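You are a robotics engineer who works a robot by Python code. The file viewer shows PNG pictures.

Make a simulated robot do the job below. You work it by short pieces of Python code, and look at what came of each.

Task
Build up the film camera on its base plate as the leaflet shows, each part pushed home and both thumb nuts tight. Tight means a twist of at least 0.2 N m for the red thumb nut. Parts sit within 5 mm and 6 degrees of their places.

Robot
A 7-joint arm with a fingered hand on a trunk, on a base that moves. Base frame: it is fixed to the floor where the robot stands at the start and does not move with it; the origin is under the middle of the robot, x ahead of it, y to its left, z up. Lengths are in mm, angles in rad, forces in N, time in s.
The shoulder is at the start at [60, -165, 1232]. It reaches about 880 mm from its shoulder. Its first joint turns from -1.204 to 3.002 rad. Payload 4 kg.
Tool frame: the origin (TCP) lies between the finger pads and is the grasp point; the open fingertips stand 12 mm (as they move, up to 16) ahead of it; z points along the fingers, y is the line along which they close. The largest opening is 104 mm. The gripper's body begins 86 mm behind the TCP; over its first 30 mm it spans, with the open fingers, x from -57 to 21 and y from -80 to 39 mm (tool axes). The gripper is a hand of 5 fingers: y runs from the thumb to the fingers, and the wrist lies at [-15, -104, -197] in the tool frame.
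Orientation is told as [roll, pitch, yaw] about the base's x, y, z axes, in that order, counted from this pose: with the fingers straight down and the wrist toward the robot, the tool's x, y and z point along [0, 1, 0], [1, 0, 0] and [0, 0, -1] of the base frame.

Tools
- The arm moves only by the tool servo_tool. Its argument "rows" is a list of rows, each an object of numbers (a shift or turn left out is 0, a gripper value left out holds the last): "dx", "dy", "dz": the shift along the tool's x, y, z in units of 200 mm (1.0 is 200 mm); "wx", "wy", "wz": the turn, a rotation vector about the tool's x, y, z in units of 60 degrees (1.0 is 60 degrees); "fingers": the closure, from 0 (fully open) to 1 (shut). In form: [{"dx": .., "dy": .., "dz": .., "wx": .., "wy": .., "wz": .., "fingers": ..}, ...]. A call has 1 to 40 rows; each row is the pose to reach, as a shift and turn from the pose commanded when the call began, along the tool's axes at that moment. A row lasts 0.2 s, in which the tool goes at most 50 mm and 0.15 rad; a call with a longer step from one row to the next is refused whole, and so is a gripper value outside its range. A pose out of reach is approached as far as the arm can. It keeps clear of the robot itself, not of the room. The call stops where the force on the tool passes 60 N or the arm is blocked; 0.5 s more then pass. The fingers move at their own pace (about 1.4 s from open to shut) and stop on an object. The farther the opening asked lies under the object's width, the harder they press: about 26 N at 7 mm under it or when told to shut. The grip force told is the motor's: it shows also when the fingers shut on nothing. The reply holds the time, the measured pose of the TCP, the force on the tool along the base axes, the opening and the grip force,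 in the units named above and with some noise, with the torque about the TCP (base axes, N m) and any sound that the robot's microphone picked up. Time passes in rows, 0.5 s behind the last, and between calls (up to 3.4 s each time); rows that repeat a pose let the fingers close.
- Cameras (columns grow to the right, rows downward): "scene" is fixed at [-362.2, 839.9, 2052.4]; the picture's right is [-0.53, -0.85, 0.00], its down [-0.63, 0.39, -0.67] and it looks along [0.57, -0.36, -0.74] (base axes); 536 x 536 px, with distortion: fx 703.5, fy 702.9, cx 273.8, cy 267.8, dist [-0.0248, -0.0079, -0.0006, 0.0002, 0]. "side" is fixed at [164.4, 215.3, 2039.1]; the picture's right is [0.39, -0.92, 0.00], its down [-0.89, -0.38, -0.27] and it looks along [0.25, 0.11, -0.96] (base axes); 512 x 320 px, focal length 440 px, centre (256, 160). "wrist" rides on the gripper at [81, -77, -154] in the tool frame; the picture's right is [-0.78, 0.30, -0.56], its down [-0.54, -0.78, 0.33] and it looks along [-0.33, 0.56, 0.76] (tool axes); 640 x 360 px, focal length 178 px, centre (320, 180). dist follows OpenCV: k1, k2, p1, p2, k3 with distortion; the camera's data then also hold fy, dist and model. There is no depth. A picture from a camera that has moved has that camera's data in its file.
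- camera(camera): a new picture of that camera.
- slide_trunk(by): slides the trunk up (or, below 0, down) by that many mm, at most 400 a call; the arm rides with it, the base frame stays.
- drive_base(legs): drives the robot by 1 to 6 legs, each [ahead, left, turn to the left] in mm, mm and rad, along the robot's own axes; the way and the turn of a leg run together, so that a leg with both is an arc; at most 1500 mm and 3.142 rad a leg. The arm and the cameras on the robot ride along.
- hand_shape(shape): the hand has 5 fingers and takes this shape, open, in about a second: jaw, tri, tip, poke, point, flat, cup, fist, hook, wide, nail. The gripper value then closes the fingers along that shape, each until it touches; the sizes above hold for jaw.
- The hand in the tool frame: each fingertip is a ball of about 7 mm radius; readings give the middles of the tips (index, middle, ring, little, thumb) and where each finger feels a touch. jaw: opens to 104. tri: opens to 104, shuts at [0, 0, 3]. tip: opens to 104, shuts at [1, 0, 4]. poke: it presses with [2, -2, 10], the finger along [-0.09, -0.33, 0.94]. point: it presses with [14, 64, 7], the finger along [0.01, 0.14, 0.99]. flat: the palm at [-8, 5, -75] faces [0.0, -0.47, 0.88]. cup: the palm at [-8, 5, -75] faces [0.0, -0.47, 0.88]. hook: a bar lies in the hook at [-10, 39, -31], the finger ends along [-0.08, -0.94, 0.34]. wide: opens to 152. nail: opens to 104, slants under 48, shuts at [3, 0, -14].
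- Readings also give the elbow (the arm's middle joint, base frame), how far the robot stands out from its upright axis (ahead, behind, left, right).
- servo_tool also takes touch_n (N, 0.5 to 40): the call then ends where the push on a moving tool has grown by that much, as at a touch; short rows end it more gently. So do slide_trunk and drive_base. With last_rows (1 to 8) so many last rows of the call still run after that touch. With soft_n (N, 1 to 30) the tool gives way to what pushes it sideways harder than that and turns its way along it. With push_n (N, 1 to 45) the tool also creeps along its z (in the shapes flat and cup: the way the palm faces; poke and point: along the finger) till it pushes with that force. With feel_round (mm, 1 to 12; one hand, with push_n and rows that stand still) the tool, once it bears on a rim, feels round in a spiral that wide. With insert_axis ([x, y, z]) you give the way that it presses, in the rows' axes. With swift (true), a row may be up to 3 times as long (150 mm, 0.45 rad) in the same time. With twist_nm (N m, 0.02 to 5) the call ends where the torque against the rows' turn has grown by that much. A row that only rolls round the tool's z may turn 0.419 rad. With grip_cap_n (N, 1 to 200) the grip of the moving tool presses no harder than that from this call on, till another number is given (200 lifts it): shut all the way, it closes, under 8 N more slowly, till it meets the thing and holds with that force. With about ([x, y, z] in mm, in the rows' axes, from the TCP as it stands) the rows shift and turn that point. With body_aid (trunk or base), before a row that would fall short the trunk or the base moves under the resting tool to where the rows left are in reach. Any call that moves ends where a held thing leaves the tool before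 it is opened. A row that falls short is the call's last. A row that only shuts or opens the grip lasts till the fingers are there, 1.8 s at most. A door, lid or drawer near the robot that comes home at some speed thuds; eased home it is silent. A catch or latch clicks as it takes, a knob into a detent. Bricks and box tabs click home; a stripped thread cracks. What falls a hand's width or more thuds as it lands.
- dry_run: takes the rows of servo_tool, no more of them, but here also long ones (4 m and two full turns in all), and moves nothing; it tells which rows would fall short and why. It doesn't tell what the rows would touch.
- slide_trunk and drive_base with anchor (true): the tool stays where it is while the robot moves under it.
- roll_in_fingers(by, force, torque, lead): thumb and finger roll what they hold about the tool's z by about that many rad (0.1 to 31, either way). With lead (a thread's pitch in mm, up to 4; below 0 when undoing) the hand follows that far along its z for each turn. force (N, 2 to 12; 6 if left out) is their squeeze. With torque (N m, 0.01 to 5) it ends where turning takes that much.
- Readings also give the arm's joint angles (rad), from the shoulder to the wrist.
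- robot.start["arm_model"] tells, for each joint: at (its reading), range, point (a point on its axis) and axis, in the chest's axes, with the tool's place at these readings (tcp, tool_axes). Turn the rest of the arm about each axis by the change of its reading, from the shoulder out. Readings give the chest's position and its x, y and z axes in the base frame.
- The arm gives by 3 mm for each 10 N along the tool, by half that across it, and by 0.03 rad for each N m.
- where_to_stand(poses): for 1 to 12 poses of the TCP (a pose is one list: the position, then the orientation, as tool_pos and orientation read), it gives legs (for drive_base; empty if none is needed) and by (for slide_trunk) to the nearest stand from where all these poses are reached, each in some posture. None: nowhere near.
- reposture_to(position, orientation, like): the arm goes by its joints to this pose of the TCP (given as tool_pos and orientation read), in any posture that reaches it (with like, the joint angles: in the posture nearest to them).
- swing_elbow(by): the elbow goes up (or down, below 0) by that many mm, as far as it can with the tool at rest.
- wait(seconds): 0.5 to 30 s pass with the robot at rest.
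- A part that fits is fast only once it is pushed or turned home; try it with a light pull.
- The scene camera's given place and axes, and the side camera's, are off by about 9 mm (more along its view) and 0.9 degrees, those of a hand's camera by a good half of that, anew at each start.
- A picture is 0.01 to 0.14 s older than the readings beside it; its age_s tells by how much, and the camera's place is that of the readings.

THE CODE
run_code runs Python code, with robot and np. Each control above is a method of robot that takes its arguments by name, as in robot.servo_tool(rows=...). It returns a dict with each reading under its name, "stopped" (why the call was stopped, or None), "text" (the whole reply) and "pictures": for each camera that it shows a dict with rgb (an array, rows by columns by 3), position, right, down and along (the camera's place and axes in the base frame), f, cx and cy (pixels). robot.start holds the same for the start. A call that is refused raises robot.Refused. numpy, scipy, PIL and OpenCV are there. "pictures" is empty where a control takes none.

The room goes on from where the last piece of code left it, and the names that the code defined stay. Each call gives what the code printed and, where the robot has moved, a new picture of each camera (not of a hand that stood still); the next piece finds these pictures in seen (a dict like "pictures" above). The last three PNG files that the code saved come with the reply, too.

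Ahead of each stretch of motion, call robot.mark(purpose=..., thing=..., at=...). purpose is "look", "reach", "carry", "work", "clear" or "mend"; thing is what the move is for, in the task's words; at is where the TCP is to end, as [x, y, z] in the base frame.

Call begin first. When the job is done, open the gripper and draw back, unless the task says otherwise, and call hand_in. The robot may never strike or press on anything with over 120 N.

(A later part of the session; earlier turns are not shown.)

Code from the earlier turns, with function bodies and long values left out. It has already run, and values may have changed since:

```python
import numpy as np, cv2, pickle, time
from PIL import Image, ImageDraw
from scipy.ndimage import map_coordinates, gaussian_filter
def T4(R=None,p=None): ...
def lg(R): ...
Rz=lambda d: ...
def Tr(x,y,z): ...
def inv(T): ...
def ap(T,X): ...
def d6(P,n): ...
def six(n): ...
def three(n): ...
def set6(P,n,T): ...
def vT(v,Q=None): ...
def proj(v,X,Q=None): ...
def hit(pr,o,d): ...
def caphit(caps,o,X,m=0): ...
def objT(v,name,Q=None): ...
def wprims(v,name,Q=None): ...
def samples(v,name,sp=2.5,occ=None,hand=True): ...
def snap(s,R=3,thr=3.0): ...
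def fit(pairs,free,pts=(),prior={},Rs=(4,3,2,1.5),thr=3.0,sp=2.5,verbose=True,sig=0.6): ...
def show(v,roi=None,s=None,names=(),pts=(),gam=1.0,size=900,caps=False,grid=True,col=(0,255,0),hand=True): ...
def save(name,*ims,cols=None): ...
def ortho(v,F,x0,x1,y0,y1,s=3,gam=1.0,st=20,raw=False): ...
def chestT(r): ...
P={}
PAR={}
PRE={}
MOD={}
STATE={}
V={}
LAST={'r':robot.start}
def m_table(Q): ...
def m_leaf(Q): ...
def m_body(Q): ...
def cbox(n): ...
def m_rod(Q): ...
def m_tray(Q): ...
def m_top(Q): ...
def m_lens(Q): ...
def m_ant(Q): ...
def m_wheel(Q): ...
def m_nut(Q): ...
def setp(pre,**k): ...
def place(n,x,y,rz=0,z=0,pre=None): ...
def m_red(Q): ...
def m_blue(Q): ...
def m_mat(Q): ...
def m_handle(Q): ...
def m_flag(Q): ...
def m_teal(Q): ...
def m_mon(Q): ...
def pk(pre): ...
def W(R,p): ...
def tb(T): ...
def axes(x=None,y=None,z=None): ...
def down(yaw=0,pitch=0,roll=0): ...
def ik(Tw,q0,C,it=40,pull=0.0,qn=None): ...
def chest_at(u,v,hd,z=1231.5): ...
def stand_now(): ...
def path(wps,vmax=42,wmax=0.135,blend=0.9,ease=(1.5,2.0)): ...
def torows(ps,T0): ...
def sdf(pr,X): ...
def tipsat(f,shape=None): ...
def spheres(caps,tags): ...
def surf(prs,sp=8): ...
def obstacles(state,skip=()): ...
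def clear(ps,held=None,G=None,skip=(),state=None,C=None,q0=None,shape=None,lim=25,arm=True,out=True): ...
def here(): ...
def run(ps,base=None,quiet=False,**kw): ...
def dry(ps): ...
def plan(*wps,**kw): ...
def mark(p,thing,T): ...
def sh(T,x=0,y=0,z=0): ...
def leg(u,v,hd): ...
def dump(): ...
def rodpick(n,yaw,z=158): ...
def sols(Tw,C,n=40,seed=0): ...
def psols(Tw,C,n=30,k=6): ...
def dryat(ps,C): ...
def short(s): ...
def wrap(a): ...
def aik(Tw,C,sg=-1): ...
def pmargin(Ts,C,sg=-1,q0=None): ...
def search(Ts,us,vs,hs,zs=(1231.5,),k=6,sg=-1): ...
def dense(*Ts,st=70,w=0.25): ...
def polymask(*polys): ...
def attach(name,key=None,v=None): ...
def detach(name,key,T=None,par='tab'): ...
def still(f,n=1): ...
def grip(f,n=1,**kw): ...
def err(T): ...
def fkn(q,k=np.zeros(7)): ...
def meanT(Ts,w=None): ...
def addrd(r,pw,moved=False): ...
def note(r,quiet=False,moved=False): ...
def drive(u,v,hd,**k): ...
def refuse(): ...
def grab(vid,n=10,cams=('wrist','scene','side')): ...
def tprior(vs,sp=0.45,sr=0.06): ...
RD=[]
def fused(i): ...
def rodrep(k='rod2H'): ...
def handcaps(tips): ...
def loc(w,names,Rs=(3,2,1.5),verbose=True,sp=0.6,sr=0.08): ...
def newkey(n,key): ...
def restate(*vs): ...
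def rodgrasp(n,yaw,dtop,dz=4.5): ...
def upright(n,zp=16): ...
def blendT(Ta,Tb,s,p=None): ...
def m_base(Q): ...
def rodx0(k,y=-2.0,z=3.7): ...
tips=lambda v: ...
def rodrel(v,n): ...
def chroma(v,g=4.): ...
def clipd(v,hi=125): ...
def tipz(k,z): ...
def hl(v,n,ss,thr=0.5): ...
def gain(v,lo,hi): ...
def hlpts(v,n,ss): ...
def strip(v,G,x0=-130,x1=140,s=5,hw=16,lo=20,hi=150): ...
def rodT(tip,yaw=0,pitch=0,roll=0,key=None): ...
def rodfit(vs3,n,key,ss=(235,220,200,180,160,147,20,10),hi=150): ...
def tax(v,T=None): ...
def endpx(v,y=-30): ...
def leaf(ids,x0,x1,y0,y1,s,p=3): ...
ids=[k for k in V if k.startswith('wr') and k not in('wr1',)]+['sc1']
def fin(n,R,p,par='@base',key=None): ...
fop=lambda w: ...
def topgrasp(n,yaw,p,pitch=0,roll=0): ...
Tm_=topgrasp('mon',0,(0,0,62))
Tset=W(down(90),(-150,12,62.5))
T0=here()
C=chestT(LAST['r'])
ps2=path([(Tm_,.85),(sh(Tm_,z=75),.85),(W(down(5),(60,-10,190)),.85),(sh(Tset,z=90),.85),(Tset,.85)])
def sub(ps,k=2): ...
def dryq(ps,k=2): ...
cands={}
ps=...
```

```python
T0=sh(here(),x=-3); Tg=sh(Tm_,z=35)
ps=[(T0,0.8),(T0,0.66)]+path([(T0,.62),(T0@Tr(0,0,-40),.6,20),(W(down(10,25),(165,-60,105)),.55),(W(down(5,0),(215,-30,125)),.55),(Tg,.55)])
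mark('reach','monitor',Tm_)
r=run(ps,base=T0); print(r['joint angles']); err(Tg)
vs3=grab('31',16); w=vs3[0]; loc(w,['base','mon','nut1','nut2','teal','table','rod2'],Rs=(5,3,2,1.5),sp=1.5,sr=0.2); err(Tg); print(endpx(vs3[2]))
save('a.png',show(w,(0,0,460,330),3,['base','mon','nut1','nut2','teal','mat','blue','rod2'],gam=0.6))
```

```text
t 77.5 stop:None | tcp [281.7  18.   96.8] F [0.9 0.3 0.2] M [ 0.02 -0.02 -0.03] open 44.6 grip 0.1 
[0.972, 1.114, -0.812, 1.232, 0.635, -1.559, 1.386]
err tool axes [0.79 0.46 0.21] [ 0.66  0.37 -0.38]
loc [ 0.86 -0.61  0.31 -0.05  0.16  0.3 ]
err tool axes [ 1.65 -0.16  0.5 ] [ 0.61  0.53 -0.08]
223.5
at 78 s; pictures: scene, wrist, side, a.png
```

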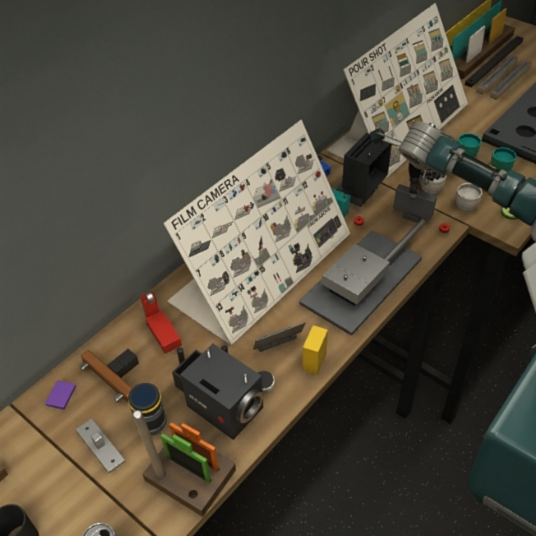

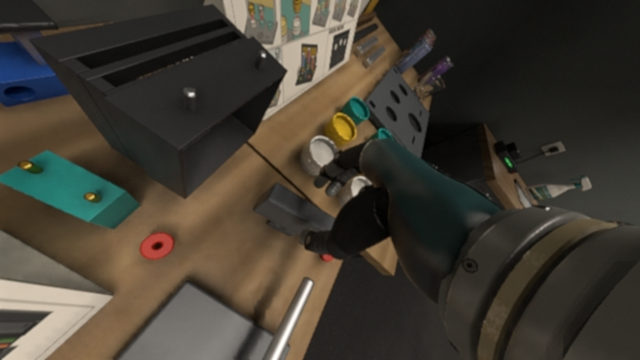

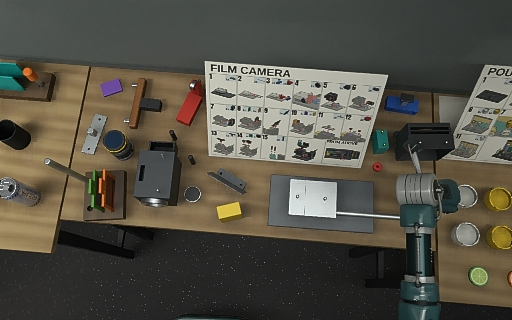

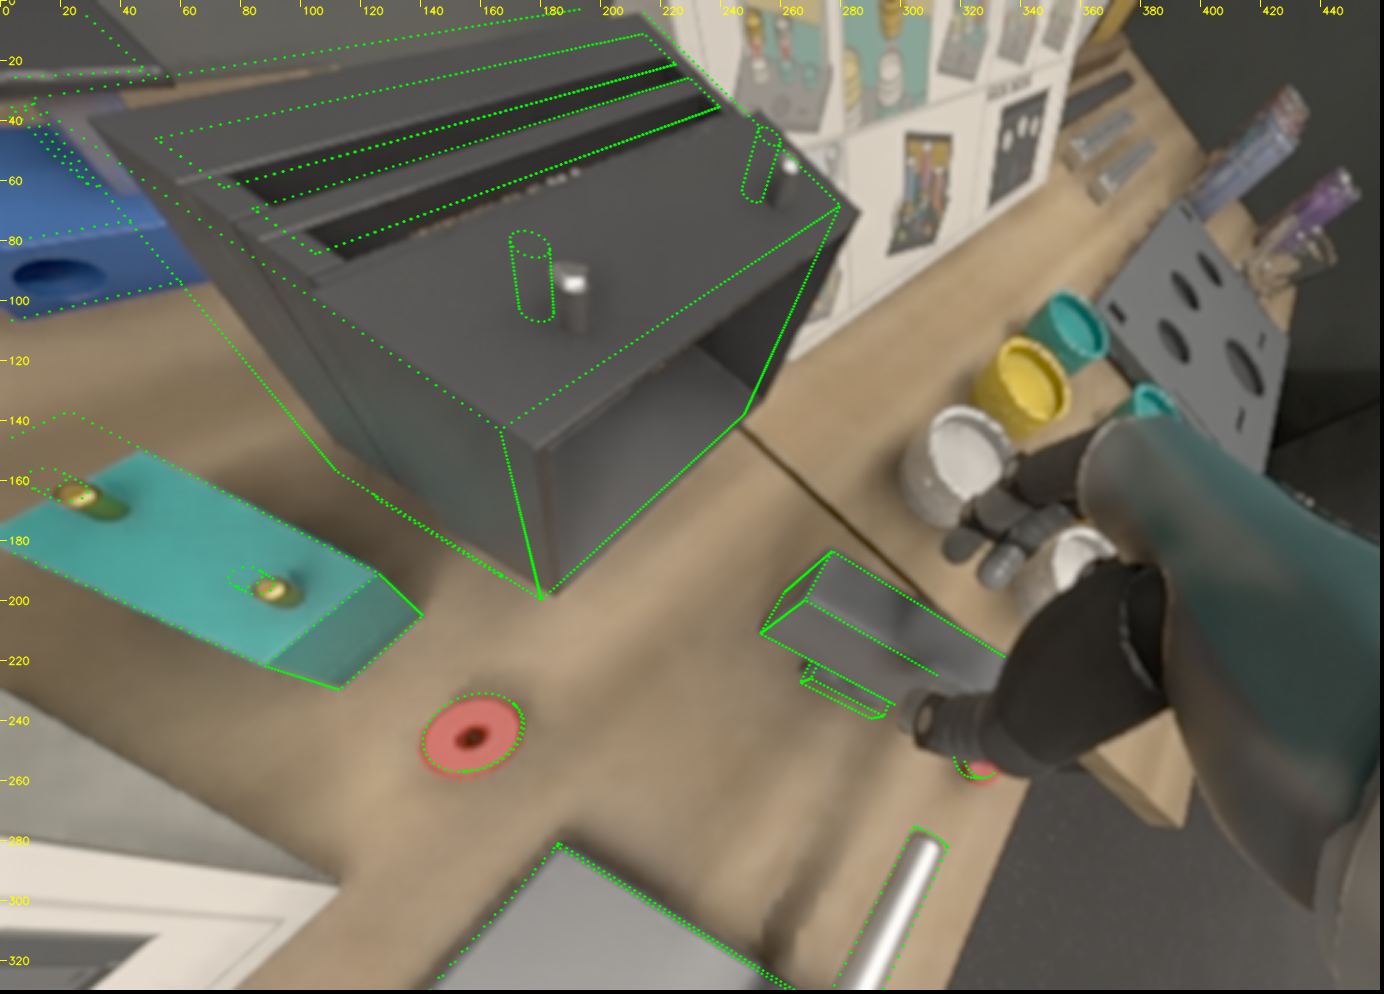

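```python
ps=plan((Tm_,0.62),vmax=14)+[(Tm_,0.853)]*3
r=run(ps,grip_cap_n=22); print(r['fingertips'])
vs3=grab('32',12); w=vs3[0]; loc(w,['base','nut1','table','rod2'],sp=1.5,sr=0.2); err(Tm_); attach('mon'); restate(*vs3)
G0=d6(P,'monH'); fit([(v,['mon']) for v in vs3],six('monH'),Rs=(3,2,1.5),verbose=False); print((inv(G0)@d6(P,'monH'))[:3,3],np.degrees(lg(inv(G0)@d6(P,'monH'))))
save('a.png',show(w,(220,140,400,290),5,['mon'],gam=0.6))
```

```text
t 81.0 stop:None | tcp [282.5  18.1  60.9] F [ 0.2 -0.7  0.1] M [-0.03 -0.02  0.03] open 21.6 grip 22.4 {'mean force': [-0.06, 0.03, 0.09], 'touch': [[9.1, 11.7, 2.5], [-9.4, 12.1, 2.6], None, None, [-0.5, -12.4, 1.6]]}
[[8.4, 16.4, 3.0], [-8.7, 16.7, 2.8], [-24.5, -4.4, -64.6], [-37.1, -5.8, -70.8], [-0.1, -16.8, 2.0]]
loc [ 1.09  1.35 -1.38 -0.04  0.08  0.36]
err tool axes [ 1.91  2.58 -0.27] [-0.02 -0.35 -0.13]
[-4.27 -1.86  5.79] [-4.1   0.31  2.2 ]
at 81 s; pictures: scene, wrist, side, a.png
```

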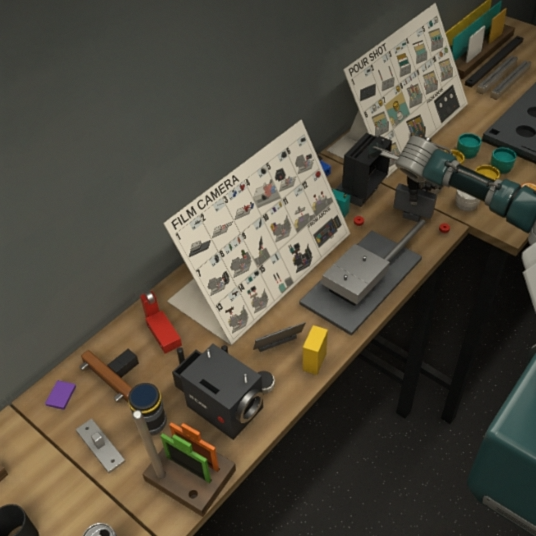

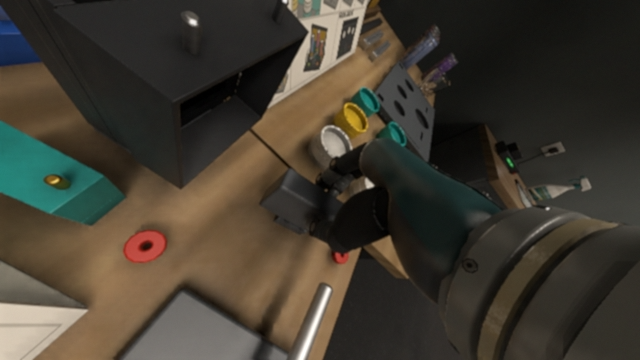

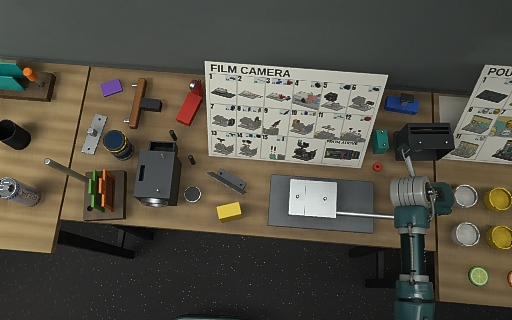

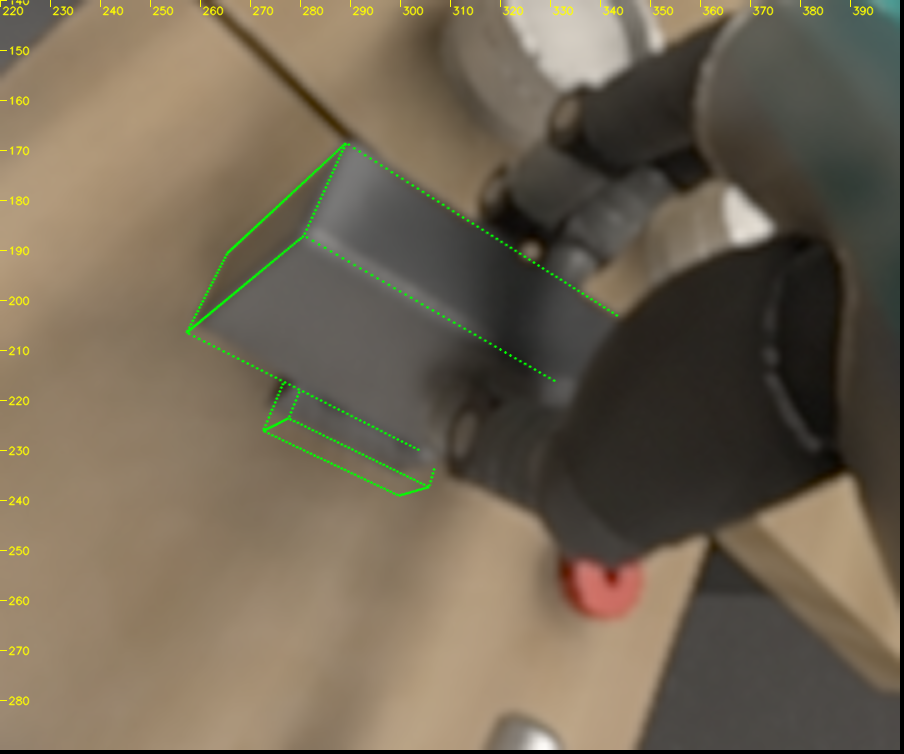

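```python
G0[1,3]=0; set6(P,'monH',G0); LAST['T']=fused(len(RD)-1)
T0=here(); Tset=W(down(90),(-148,14,61))
ps=path([(T0,.853),(sh(T0,z=30),.853,15),(sh(T0,z=95,x=-15),.853),(W(down(5),(60,0,200)),.853),(sh(Tset,z=115),.853),(sh(Tset,z=18),.853,25)])
clear(ps,'mon',lim=25); d=dryq(ps); print(d)
if d=='OK':
    mark('carry','monitor',Tset); r=run(ps); print(r['joint angles']); err(sh(Tset,z=18))
    vs3=grab('33',16); w=vs3[0]; loc(w,['base','yel','wheel','table','body','leaf'],Rs=(5,3,2,1.5),sp=1.5,sr=0.2); err(sh(Tset,z=18))
    save('a.png',show(w,(0,0,460,330),3,['base','mon','yel','flag','wheel','body'],gam=0.6)); save('b.png',show(vs3[1],(240,260,350,380),6,gam=0.7))
```

```text
clear(32): table* 4(HELD@0), flag* 9(HELD@31), flag 17(idx@31), nut2* 21(HELD@0), base* 21(HELD@31) | ik err 0.002, margins [1.83 1.14 1.71 0.7  1.15 0.33 1.59], qend [ 1.    0.73 -0.86  1.41  1.66 -1.45 -1.04]
OK
t 87.9 stop:None | tcp [-147.    11.8   79.1] F [-1.  -0.3 -1.3] M [-0.03 -0.   -0.01] open 21.1 grip 20.1 {'touch': [[7.8, 12.8, 3.4], [-8.5, 11.9, 3.2], None, None, [0.2, -12.4, 2.0]]}
[0.984, 0.742, -0.841, 1.426, 1.653, -1.454, -1.035]
err tool axes [ 2.25 -0.98 -0.09] [-0.05 -0.14  0.08]
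loc [-0.05 -0.01 -0.51  0.08 -0.01  0.02]
err tool axes [ 2.2  -0.99 -0.6 ] [ 0.03 -0.16  0.1 ]
at 88 s; pictures: scene, wrist, side, a.png, b.png
```

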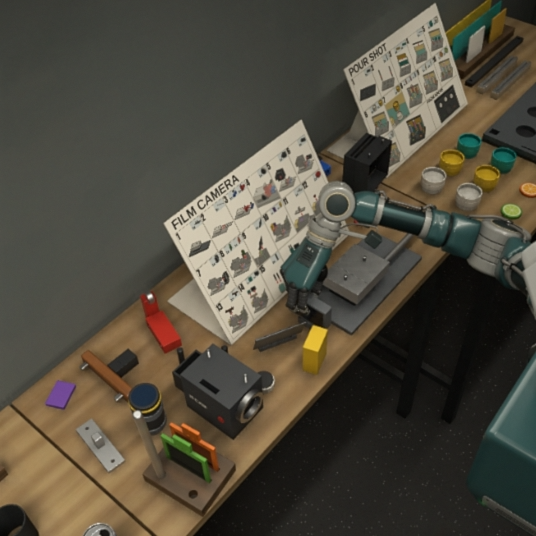

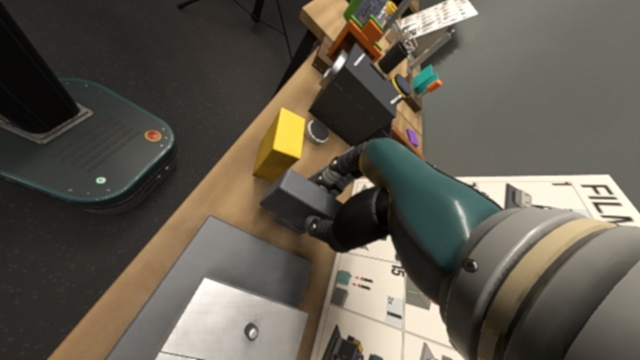

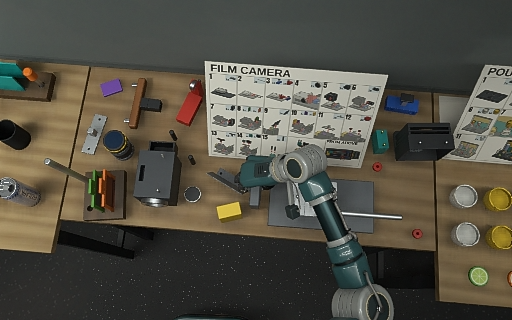

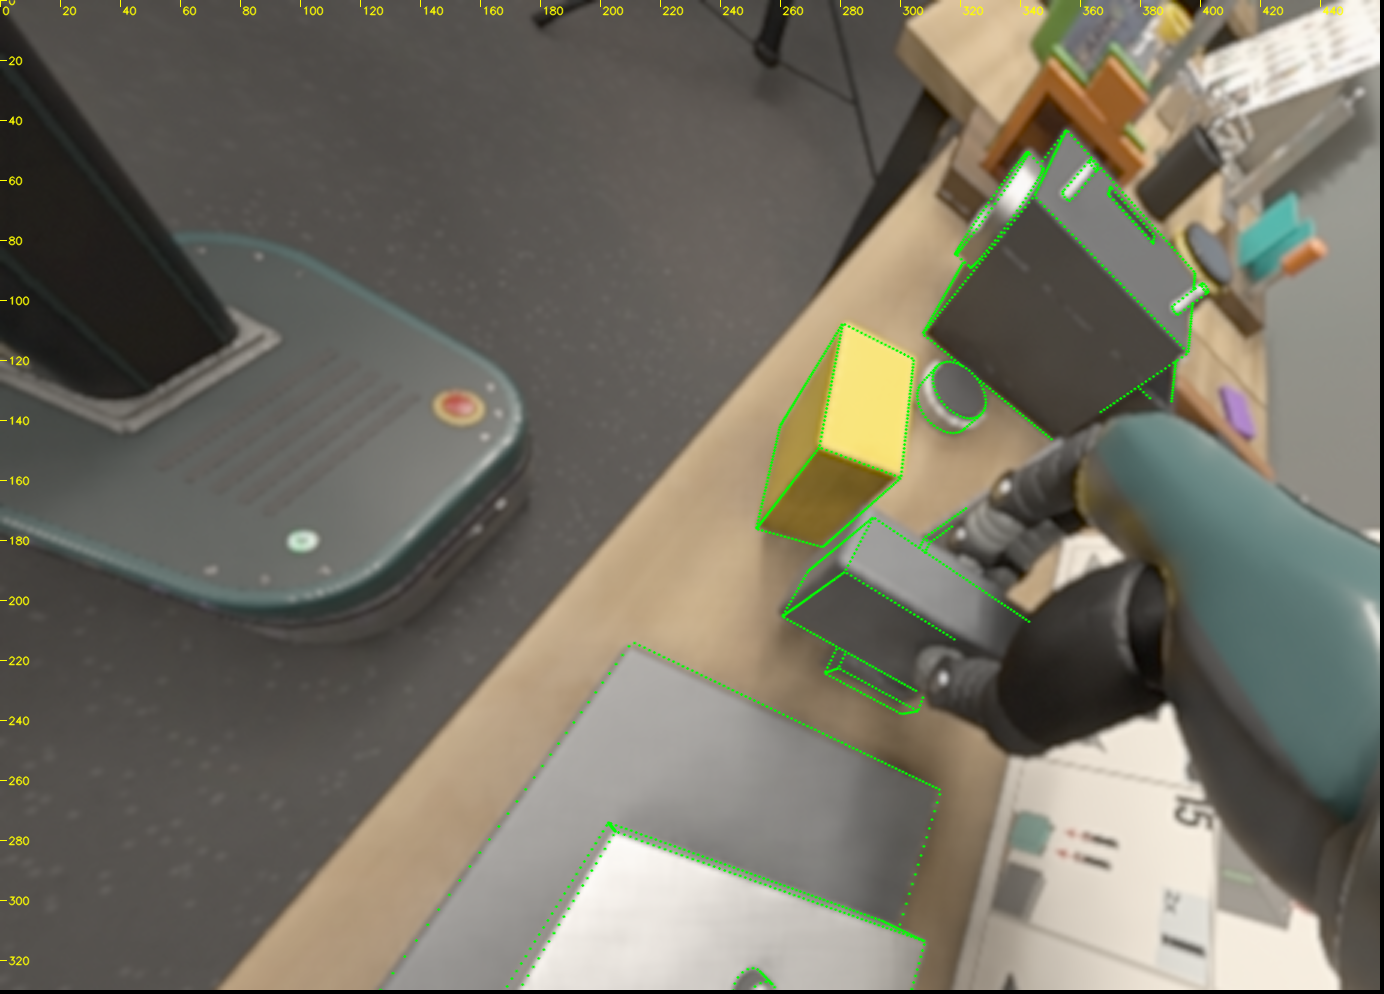

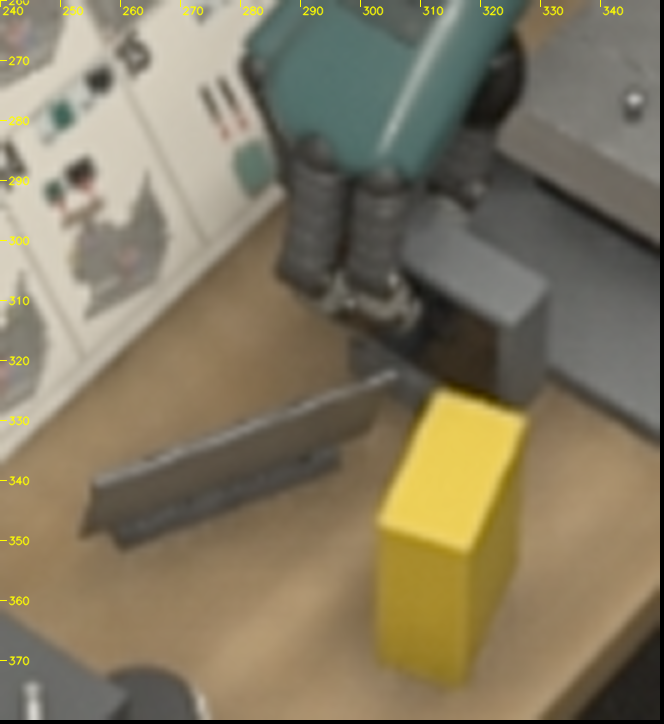

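```python
T0=here(); r=run([(sh(T0,z=-z),None) for z in(4,9,13,15.5,17.5,19,20.5,22,23.5)],touch_n=3)
detach('mon','mon1'); P['mon1.z']=P['mon1.rx']=P['mon1.ry']=0; print([P[k] for k in three('mon1')])
mark('clear','monitor',sh(here(),z=70))
T0=here(); C=chestT(LAST['r'])
for yaw,dt in((-20,121),(-10,121),(0,121),(10,106)):
    Tp=rodgrasp('rod1',yaw,dt,4.0); Tg=Tp@Tr(0,0,-45)
    ps=[(T0,.72)]+path([(T0,.72),(sh(T0,z=60),.72,22),(blendT(T0,Tg,0.35,(-250,-80,260)),.7),(blendT(T0,Tg,0.85,(-500,-150,230)),.66),(Tp@Tr(0,0,-95),.66),(Tg,.66,25)],blend=1.1)
    print(yaw,'%.2f'%pmargin([T for T,f in ps+[(Tp,.66)]],C,q0=np.array(LAST['r']['joint angles'])),end=' '); clear(ps+[(Tp,.66)],lim=20)
```

```text
t 90.0 stop:stopped in row 8: the force on the tool changed by as much as was asked; the commanded pose now lies on the row's line, as far along as the tool got | tcp [-147.5   12.9   61.6] F [-0.1  0.9 -0.6] M [-0.03 -0.   -0.02] open 20.2 grip 20.2 {'touch': [[8.5, 11.3, 2.8], [-9.2, 11.5, 1.5], None, None, [0.0, -12.8, 1.6]], 'stopped in row 8': "the force on the tool changed by as much as was asked; the commanded pose now lies on the row's line, as far along as the tool got"}
[-147.57273280947868, 14.600228964470148, 89.76101078282994]
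-20 0.04 clear(24): mon 3(idx@0), flag 4(idx@0), rod1 9(idx@23), green 10(thumb@23) | ik err 0.002, margins [1.53 0.02 0.76 0.14 1.19 0.12 1.94], qend [ 1.07 -0.31 -1.72  1.25 -0.5  -1.36  0.08]
-10 0.12 clear(24): mon 3(idx@0), flag 4(idx@0), green 8(thumb@23), rod1 9(idx@23) | ik err 0.002, margins [1.67 0.15 0.71 0.12 1.19 0.28 1.94], qend [ 1.15 -0.2  -1.78  1.39 -0.46 -1.24  0.13]
0 0.11 clear(23): green 1(thumb@22), mon 3(idx@0), flag 4(idx@0), rod1 9(idx@22) | ik err 0.000, margins [1.76 0.31 0.79 0.11 1.18 0.47 1.94], qend [ 1.13 -0.08 -1.74  1.49 -0.51 -1.03  0.11]
10 0.10 clear(23): mon 3(idx@0), flag 4(idx@0), green 8(thumb@22), rod1 9(idx@22) | ik err 0.002, margins [1.82 0.43 0.98 0.1  1.18 0.55 1.94], qend [ 1.01  0.03 -1.53  1.57 -0.51 -0.74 -0.11]
at 90 s; pictures: scene, wrist, side
```

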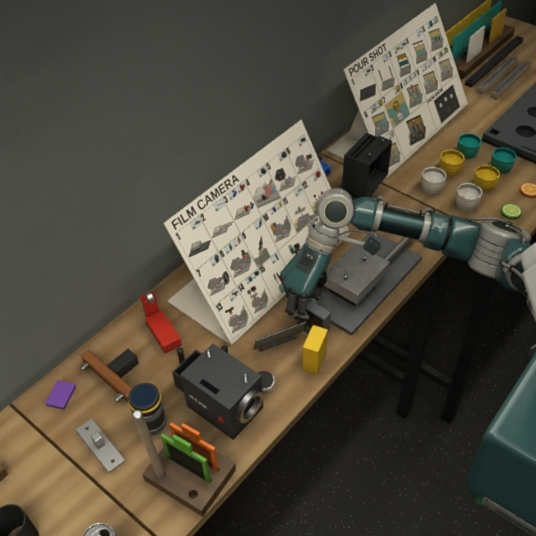

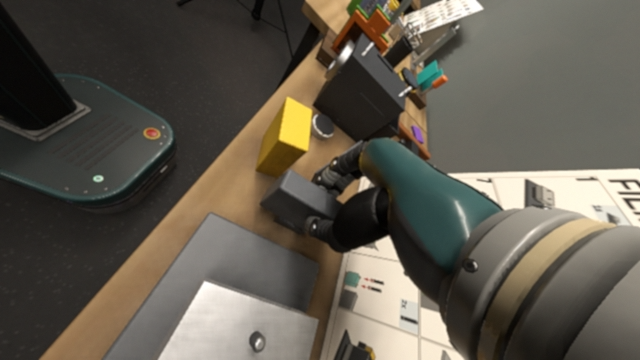

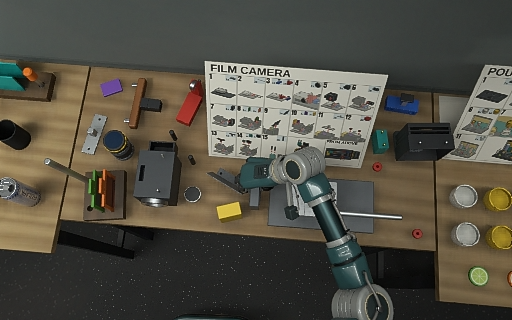

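```python
vs3=grab('34',16)
Tp=rodgrasp('rod1',-8,117,4.0); Tg=Tp@Tr(0,0,-45)
ps=[(T0,.72)]+path([(T0,.72),(sh(T0,z=60),.72,22),(blendT(T0,Tg,0.3,(-280,10,270)),.7),(blendT(T0,Tg,0.75,(-500,-85,275)),.66),(Tp@Tr(-35,0,-100),.66),(Tg,.66,22)],blend=1.1)
print('%.2f'%pmargin([T for T,f in ps+[(Tp,.66)]],C,q0=np.array(LAST['r']['joint angles']))); b=clear(ps,lim=35); d=dryq(ps+[(Tp,.66)]); print(d)
if d=='OK' and all(v[0]>15 for k,v in b.items() if k not in('mon','flag')):
    mark('reach','rod',Tp); r=run(ps); print(r['joint angles']); err(Tg)
    vs3=grab('35',16); w=vs3[0]; loc(w,['rack','table','body','lens'],Rs=(5,3,2,1.5),sp=1.5,sr=0.2); err(Tg)
    fit([(v,['rod1']) for v in vs3],six('rod11')[:5],Rs=(3,2,1.5))
    save('a.png',show(w,(0,0,460,330),2,['rack','rod1','green','orange','table','body','lens'],gam=0.6))
```

```text
0.20
clear(23): mon 3(idx@0), flag 4(idx@0), green 20(thumb@22), yel 25(idx@0) | ik err 0.002, margins [1.6  0.16 0.74 0.4  1.19 0.47 1.94], qend [ 1.14 -0.21 -1.81  1.5  -0.46 -1.33  0.11]
OK
t 96.4 stop:None | tcp [-597.8  -49.7  130.7] F [ 0.3  0.5 -0.7] M [ 0.01 -0.    0.02] open 35.6 grip 0.0 
[0.901, -0.161, -1.599, 1.52, -0.642, -1.197, -0.11]
err tool axes [ 3.63 -1.19 -0.49] [-0.27  0.21 -0.1 ]
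loc [ 0.15  1.12 -0.41 -0.04 -0.04 -0.03]
err tool axes [ 3.77 -0.06 -0.91] [-0.31  0.17 -0.12]
n 327 med|e| 0.15 rod11.x=-598.36(0.20) rod11.y=-5.29(0.26) rod11.z=255.64(0.49) rod11.rx=1.79(0.12) rod11.ry=-2.79(0.07)
at 96 s; pictures: scene, wrist, side, a.png
```

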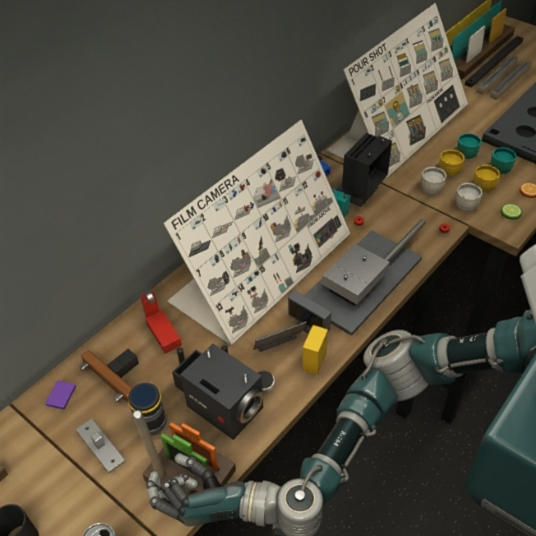

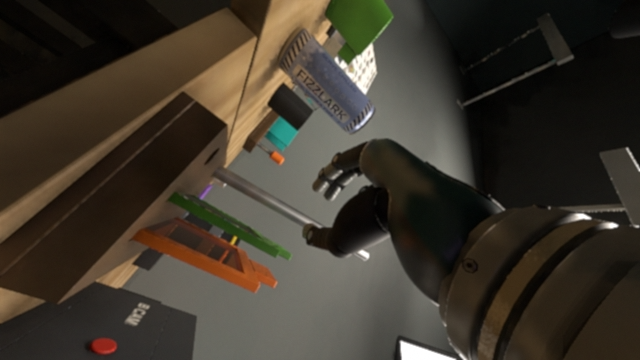

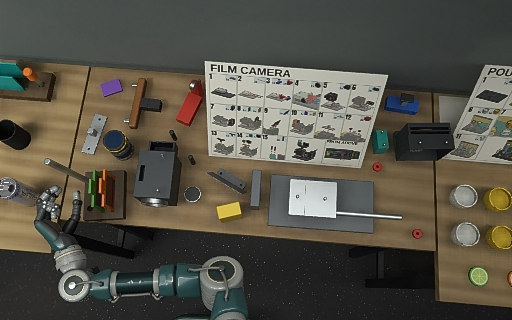

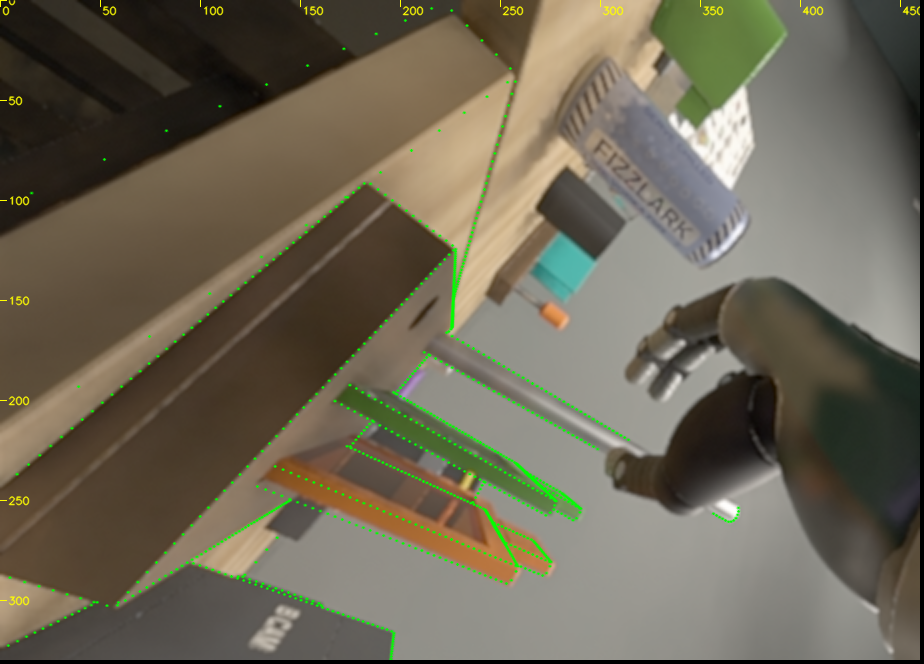

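```python
Tp=rodgrasp('rod1',-8,120,4.0)
ps=plan((Tp,0.68),vmax=14,wmax=0.05); clear(ps,lim=20); r=run(ps)
w,=grab('36',8,('wrist',)); loc(w,['rack','table','body','rod1'],sp=1,sr=0.15); err(Tp)
r=run([(Tp,0.78),(Tp,0.95),(Tp,0.95)],grip_cap_n=20); print(r['fingertips'])
vs3=grab('37',12); w=vs3[0]; loc(w,['rack','table','body'],sp=1,sr=0.15); attach('rod1'); restate(*vs3); rodrep('rod1H'); LAST['rod']='rod1'
fit([(v,['rod1']) for v in vs3],six('rod1H'),Rs=(3,2,1.5),verbose=False); rodrep('rod1H')
save('a.png',show(w,(170,100,410,290),4,['rod1','rack'],gam=0.7))
```

```text
clear(5): rod1 8(idx@4), green 10(thumb@4) | ik err 0.001, margins [2.02 0.24 0.97 1.   2.22 0.83 2.9 ], qend [ 0.95 -0.14 -1.56  1.44 -0.62 -1.1  -0.07]
t 97.8 stop:None | tcp [-592.3   -4.4  136.7] F [-0.3  0.2  0.5] M [0.01 0.01 0.01] open 32.0 grip 0.0 
loc [-0.56  0.47 -0.6  -0.13 -0.31  0.03]
err tool axes [-1.51 -0.21  0.63] [ 0.12 -0.42 -0.21]
t 99.3 stop:None | tcp [-591.8   -5.5  135.3] F [0.9 0.3 0.1] M [-0.05 -0.03 -0.02] open 15.1 grip 20.2 {'mean force': [0.31, -0.25, 0.25], 'touch': [[7.9, 9.0, 3.3], [-9.0, 8.6, 2.6], None, None, [0.0, -5.4, 1.2]]}
[[7.6, 13.8, 2.6], [-8.8, 13.4, 2.6], [-24.9, -7.2, -60.4], [-36.2, -8.4, -66.7], [-0.1, -10.8, 1.3]]
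loc [ 0.01  0.41  0.76  0.08 -0.2  -0.01]
top [-120.45    0.79    2.8 ] dir [1. 0. 0.] at x=0 [0.   0.82 3.06] tip [128.55   0.85   3.35]
top [-121.34    3.04    2.08] dir [ 1.   -0.01  0.  ] at x=0 [0.   1.56 2.48] tip [127.64   0.01   2.9 ]
at 99 s; pictures: scene, wrist, side, a.png
```

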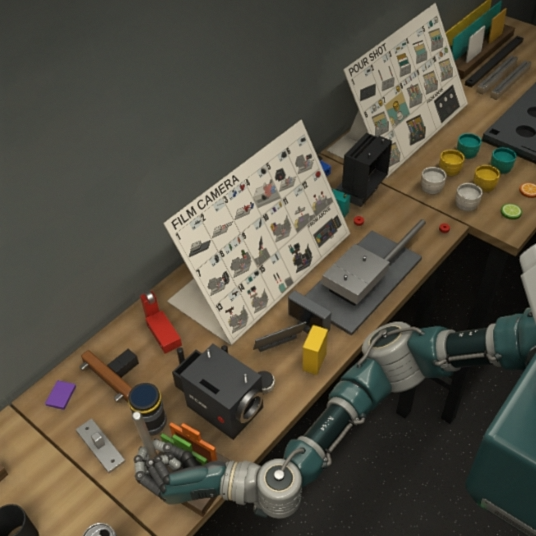

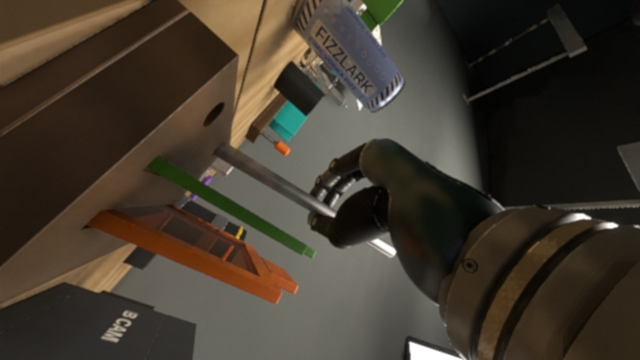

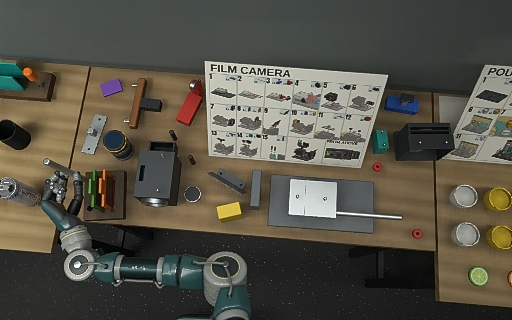

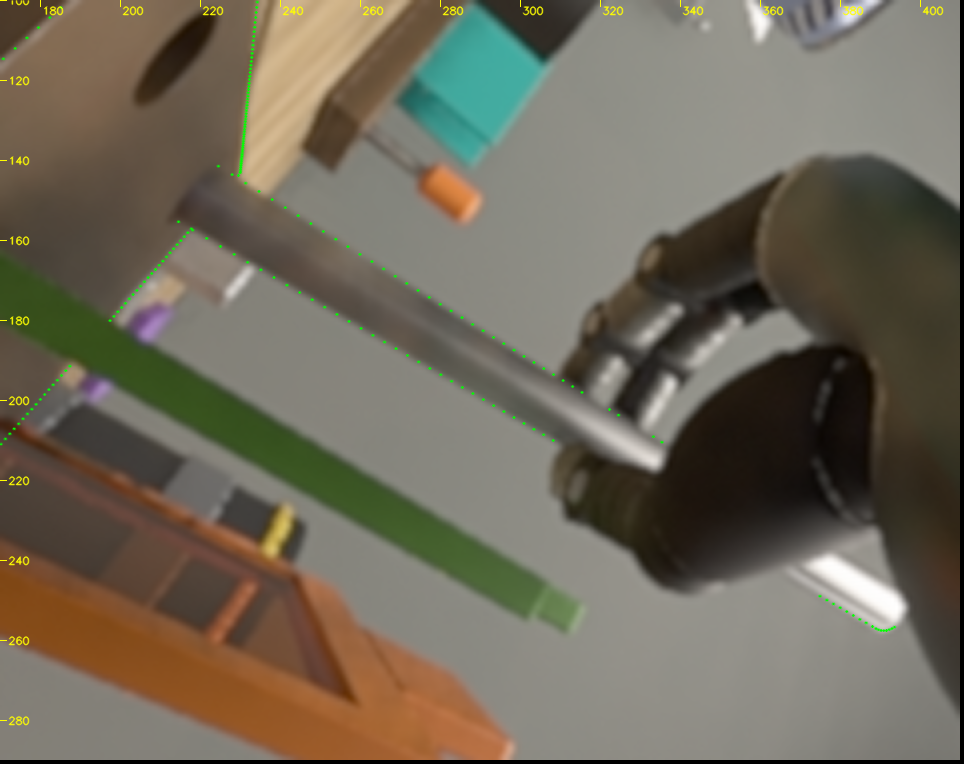

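```python
Tu=upright('rod1'); mark('carry','rod',rodT((62,30,52.6),0,0,18))
ps=plan((sh(Tu,z=2),None,7),(sh(Tu,z=25),None,9),(sh(Tu,z=50),None,16),blend=0.4,wmax=0.04,ease=(1.5,0)); T0=ps[-1][0]
Tg=rodT((72,30,52.6),0,0,18)
ps2=path([(T0,.95),(blendT(T0,Tg,0.04,(-590,-25,265)),.95,30),(blendT(T0,Tg,0.45,(-450,-70,320)),.95),(blendT(rodT((72,30,52.6),0,0,5),T0,0.05,(-100,-10,260)),.95),(rodT((110,28,125),0,0,8),.95),(rodT((85,30,62),0,0,17),.95,30),(Tg,.95,12)],blend=1.0,ease=(1,3))
al=ps+ps2; print(len(al)); b=clear(al,'rod1',lim=30); print('%.2f'%pmargin([T for T,f in al],C,q0=np.array(LAST['r']['joint angles']))); d=dryq(al); print(d)
print(np.round([[*q[3:],] for q in clear.qs[::4]],2))
```

```text
39
clear(39): rack* -13(HELD@2), table* 8(HELD@0), green 10(thumb@1), base* 12(HELD@38), rod2 19(thumb@38), green* 23(HELD@0), cups* 29(HELD@35) | ik err 0.015, margins [1.85 0.06 1.02 0.26 2.24 0.   2.  ], qend [ 0.7   0.16  1.03  1.51  0.29 -1.49 -1.  ]
0.24
OK
[[ 1.44 -0.63 -1.09 -0.07]
 [ 1.5  -0.58 -1.1  -0.08]
 [ 1.61 -0.45 -1.22 -0.18]
 [ 1.85 -0.38 -1.57 -0.09]
 [ 2.11 -0.36 -1.89 -0.  ]
 [ 2.26 -0.32 -1.99 -0.22]
 [ 2.13 -0.43 -2.01 -0.65]
 [ 1.92 -0.07 -1.95 -0.69]
 [ 1.52  0.11 -1.73 -0.85]
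 [ 1.5   0.27 -1.51 -0.99]]
at 99 s; pictures: scene, wrist, side
```

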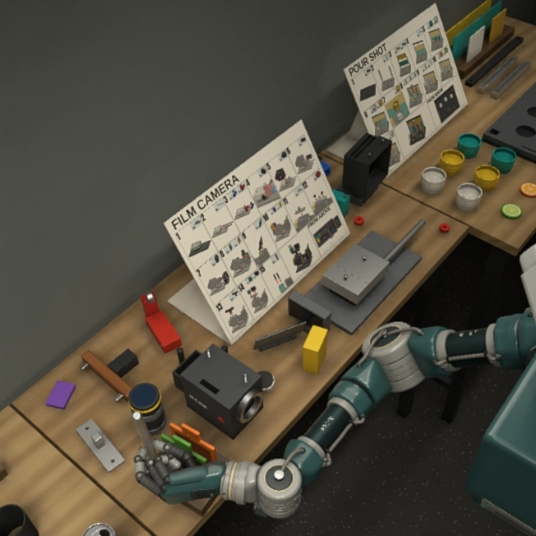

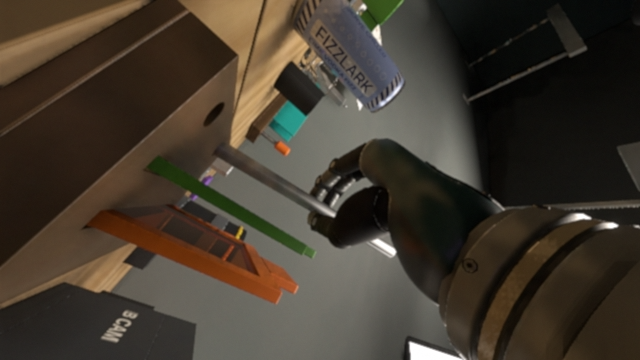

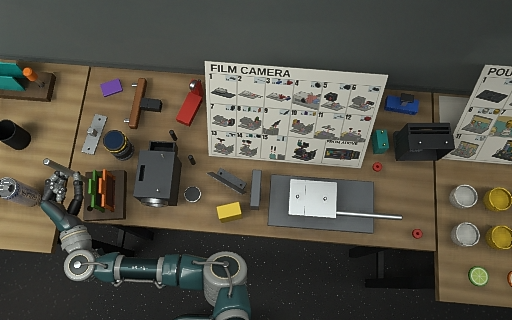

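```python
r=run(plan((sh(Tu,z=2),None,7),(sh(Tu,z=25),None,9),(sh(Tu,z=50),None,16),blend=0.4,wmax=0.04,ease=(1.5,1)),grip_cap_n=14)
if r['force'][2]>-2.5 and r.get('touch') and r['touch'][4] is not None:
    r=run(ps2); print(r['joint angles']); err(Tg)
    vs3=grab('38',20); w=vs3[0]; loc(w,['base','leaf','nut1','nut2','rod2'],Rs=(5,3,2,1.5),sp=1.5,sr=0.2); err(Tg)
    save('a.png',show(gain(w,10,200),(130,80,410,290),4,['rod1','base','rod2']),show(vs3[2],(320,170,450,240),5,['rod1','base','rod2'],gam=0.8))
```

```text
t 101.3 stop:None | tcp [-584.2   -1.7  185.5] F [-0.2  0.5 -0.8] M [-0.01  0.   -0.03] open 13.0 grip 14.0 {'touch': [[8.8, 8.5, 4.2], [-8.6, 8.7, 2.9], None, None, [0.3, -5.7, 1.9]]}
t 108.6 stop:None | tcp [198.4  25.   52.7] F [ 0.2  0.2 -0.2] M [-0.02  0.02  0.03] open 13.1 grip 14.0 {'touch': [[9.1, 7.6, 4.5], [-9.2, 7.9, 3.2], None, None, [1.4, -7.2, 2.1]]}
[0.026, 1.18, -0.021, 1.536, 1.155, -0.602, 0.035]
err tool axes [ 2.17 -0.3   1.81] [-0.06  0.02  0.06]
loc [-0.02 -0.27  0.84 -0.11 -0.06  0.02]
err tool axes [ 2.15 -0.57  2.65] [-0.16 -0.04  0.08]
at 109 s; pictures: scene, wrist, side, a.png
```

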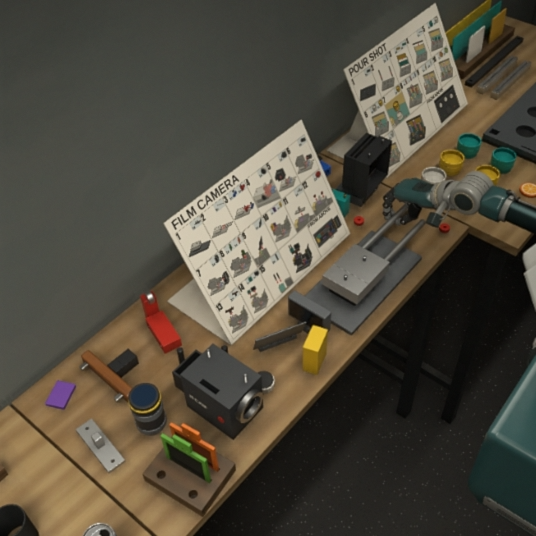

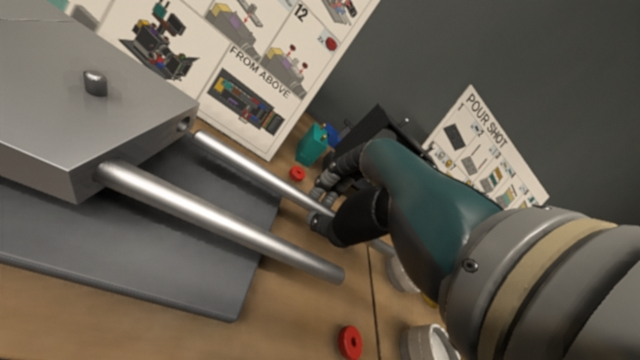

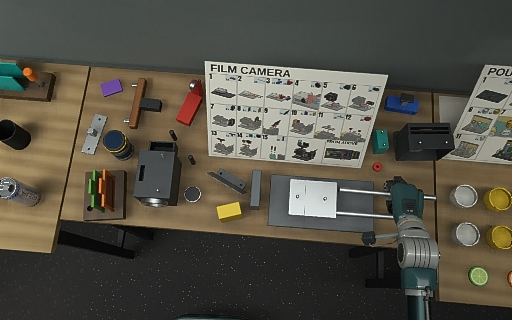

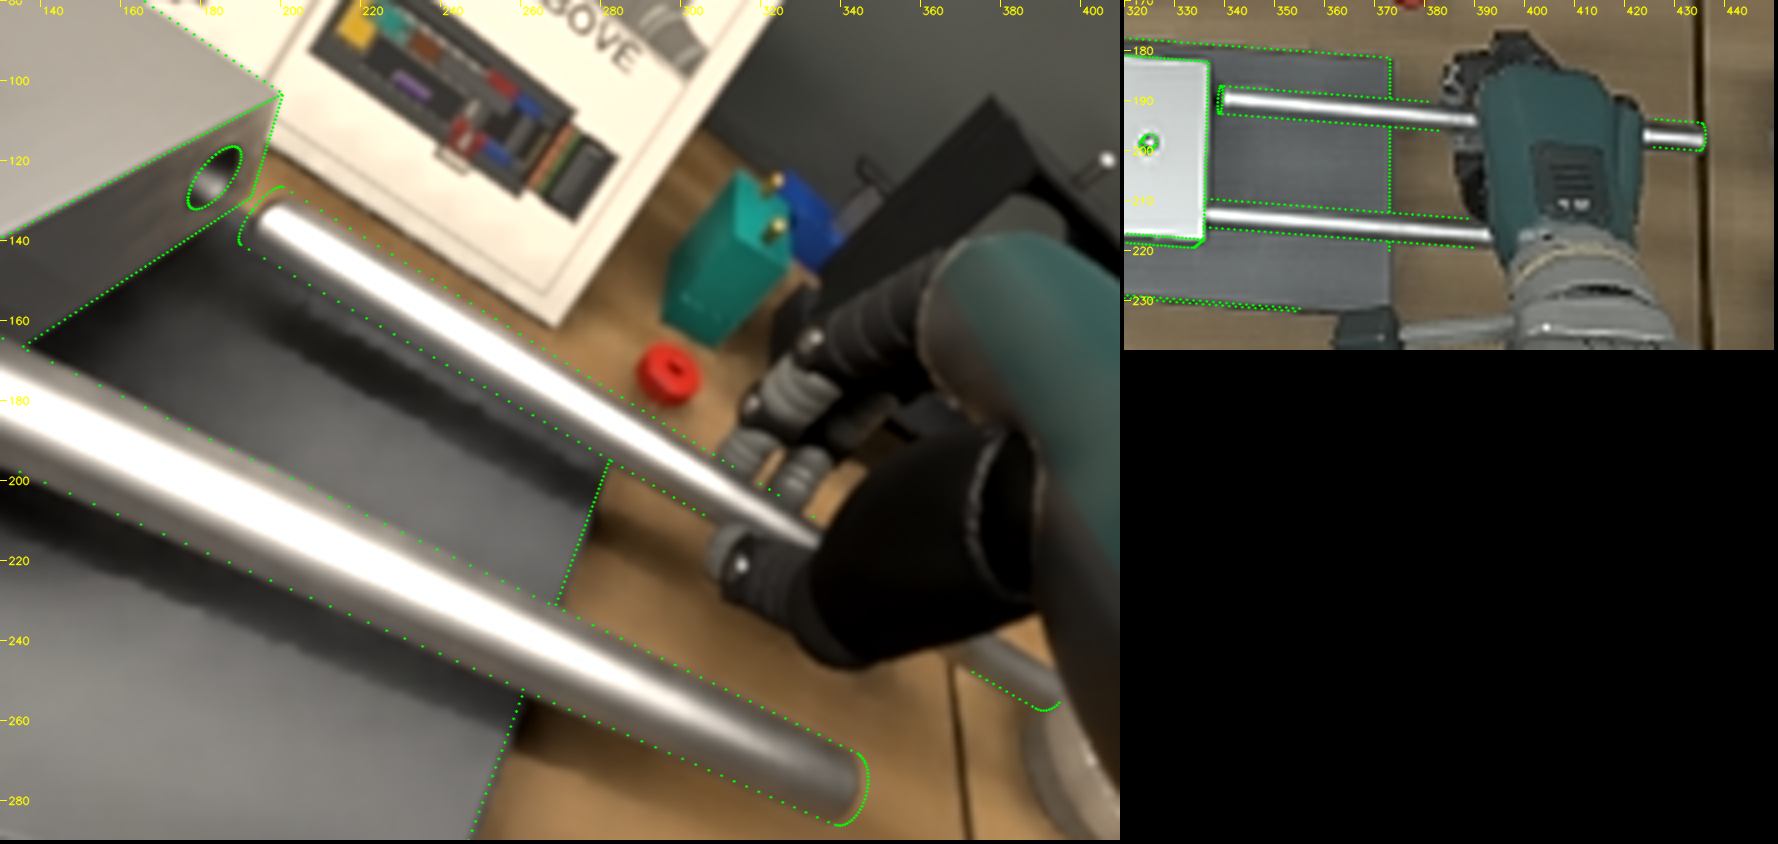

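```python
print('rod2 hl',hl(vs3[2],'rod2',(160,140,120,100,80,65)))
def rodfit(vs3,n,key,ss=(235,220,200,180,160,147,20,10),hi=150,y0=0.6,z0=2.9,hb=0.):
    if STATE[n]!=key: newkey(n,key)
    restate(*vs3); G0=d6(P,key); best=None; w,s_,d_=vs3; wm=clipd(w,hi); wm['mask']=w['mask'].copy(); wm['mask'][:,385:]=True
    for a in np.arange(-3,3.1,0.3):
        for dx in (-3,-1.5,0,1.5,3):
            set6(P,key,Tr(dx,0,0)@T4(Rz(a))@G0); s=snap(samples(wm,n,3),0.75,5); sc=(np.minimum(s['g'],12)*(s['w']>0)).sum()
            if best is None or sc>best[0]: best=(sc,a,dx)
    set6(P,key,Tr(best[2],0,0)@T4(Rz(best[1]))@G0)
    for it in range(2):
        o,ds=hlpts(d_,n,ss)
        def hres(Q):
            T=objT(d_,n,Q); m=np.cross(ds,T[:3,0]); m/=np.linalg.norm(m,axis=1)[:,None]; r=m@(T[:3,3]-o); hres.b=r.mean(); return np.r_[r-r.mean(),(r.mean()-hb)*0.4]
        fit([(wm,[n])],six(key),Rs=(2,1.5),verbose=False,thr=5,extra=[(rodx0(key,y0,z0),(0.8,0.6)),(hres,0.1)],sp=1.5)
    rodrep(key); rodrel(w,n); print('hl res',hres(P)[:-1],'bias %.2f'%hres.b)
rodfit(vs3,'rod1','rod1H2'); BL=['base','leaf','nut1','nut2','rod2']
Tg=rodT((65,30,52.6),0,0,18); T0=here(); r=run([(blendT(T0,Tg,s),fop(13.1-2.8)) for s in(0.1,0.35,0.65,0.9,1)],grip_cap_n=18)
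vs3=grab('39',24); loc(vs3[0],BL,sp=1.5,sr=0.2); err(Tg); rodfit(vs3,'rod1','rod1H3')
save('a.png',show(gain(vs3[0],20,200),(170,105,240,165),8,['rod1','base']),show(gain(vs3[0],20,200),(170,105,240,165),8))
```

```text
rod2 hl [-0.28 -0.28 -0.31 -0.17 -0.39 -0.16]
top [-121.64    1.28    1.4 ] dir [ 1.   -0.    0.01] at x=0 [0.   1.19 2.68] tip [127.34   1.09   4.02]
tip [70.15 31.88 49.16] end [319.12  28.22  50.06]
hl res [ 0.    0.02 -0.08 -0.02  0.08  0.01 -0.15  0.13] bias -0.08
t 110.1 stop:None | tcp [194.   25.2  56.8] F [ 0.1  0.2 -1.2] M [0.02 0.   0.  ] open 11.9 grip 9.6 {'touch': [[8.0, 8.4, 3.6], [-8.0, 8.2, 2.8], None, None, [-0.7, -7.3, 3.4]]}
loc [ 0.48 -0.83  1.55 -0.03 -0.08  0.01]
err tool axes [-0.16  0.02 -0.32] [-0.06 -0.03 -0.19]
top [-119.54    1.4    -2.36] dir [ 1.   -0.01  0.05] at x=0 [0.   0.6  3.63] tip [129.14  -0.26  10.11]
tip [63.3  30.14 46.53] end [312.09  29.22  56.72]
hl res [-0.05  0.01 -0.07 -0.04  0.04  0.16 -0.22  0.16] bias 0.14
at 110 s; pictures: scene, wrist, side, a.png
```

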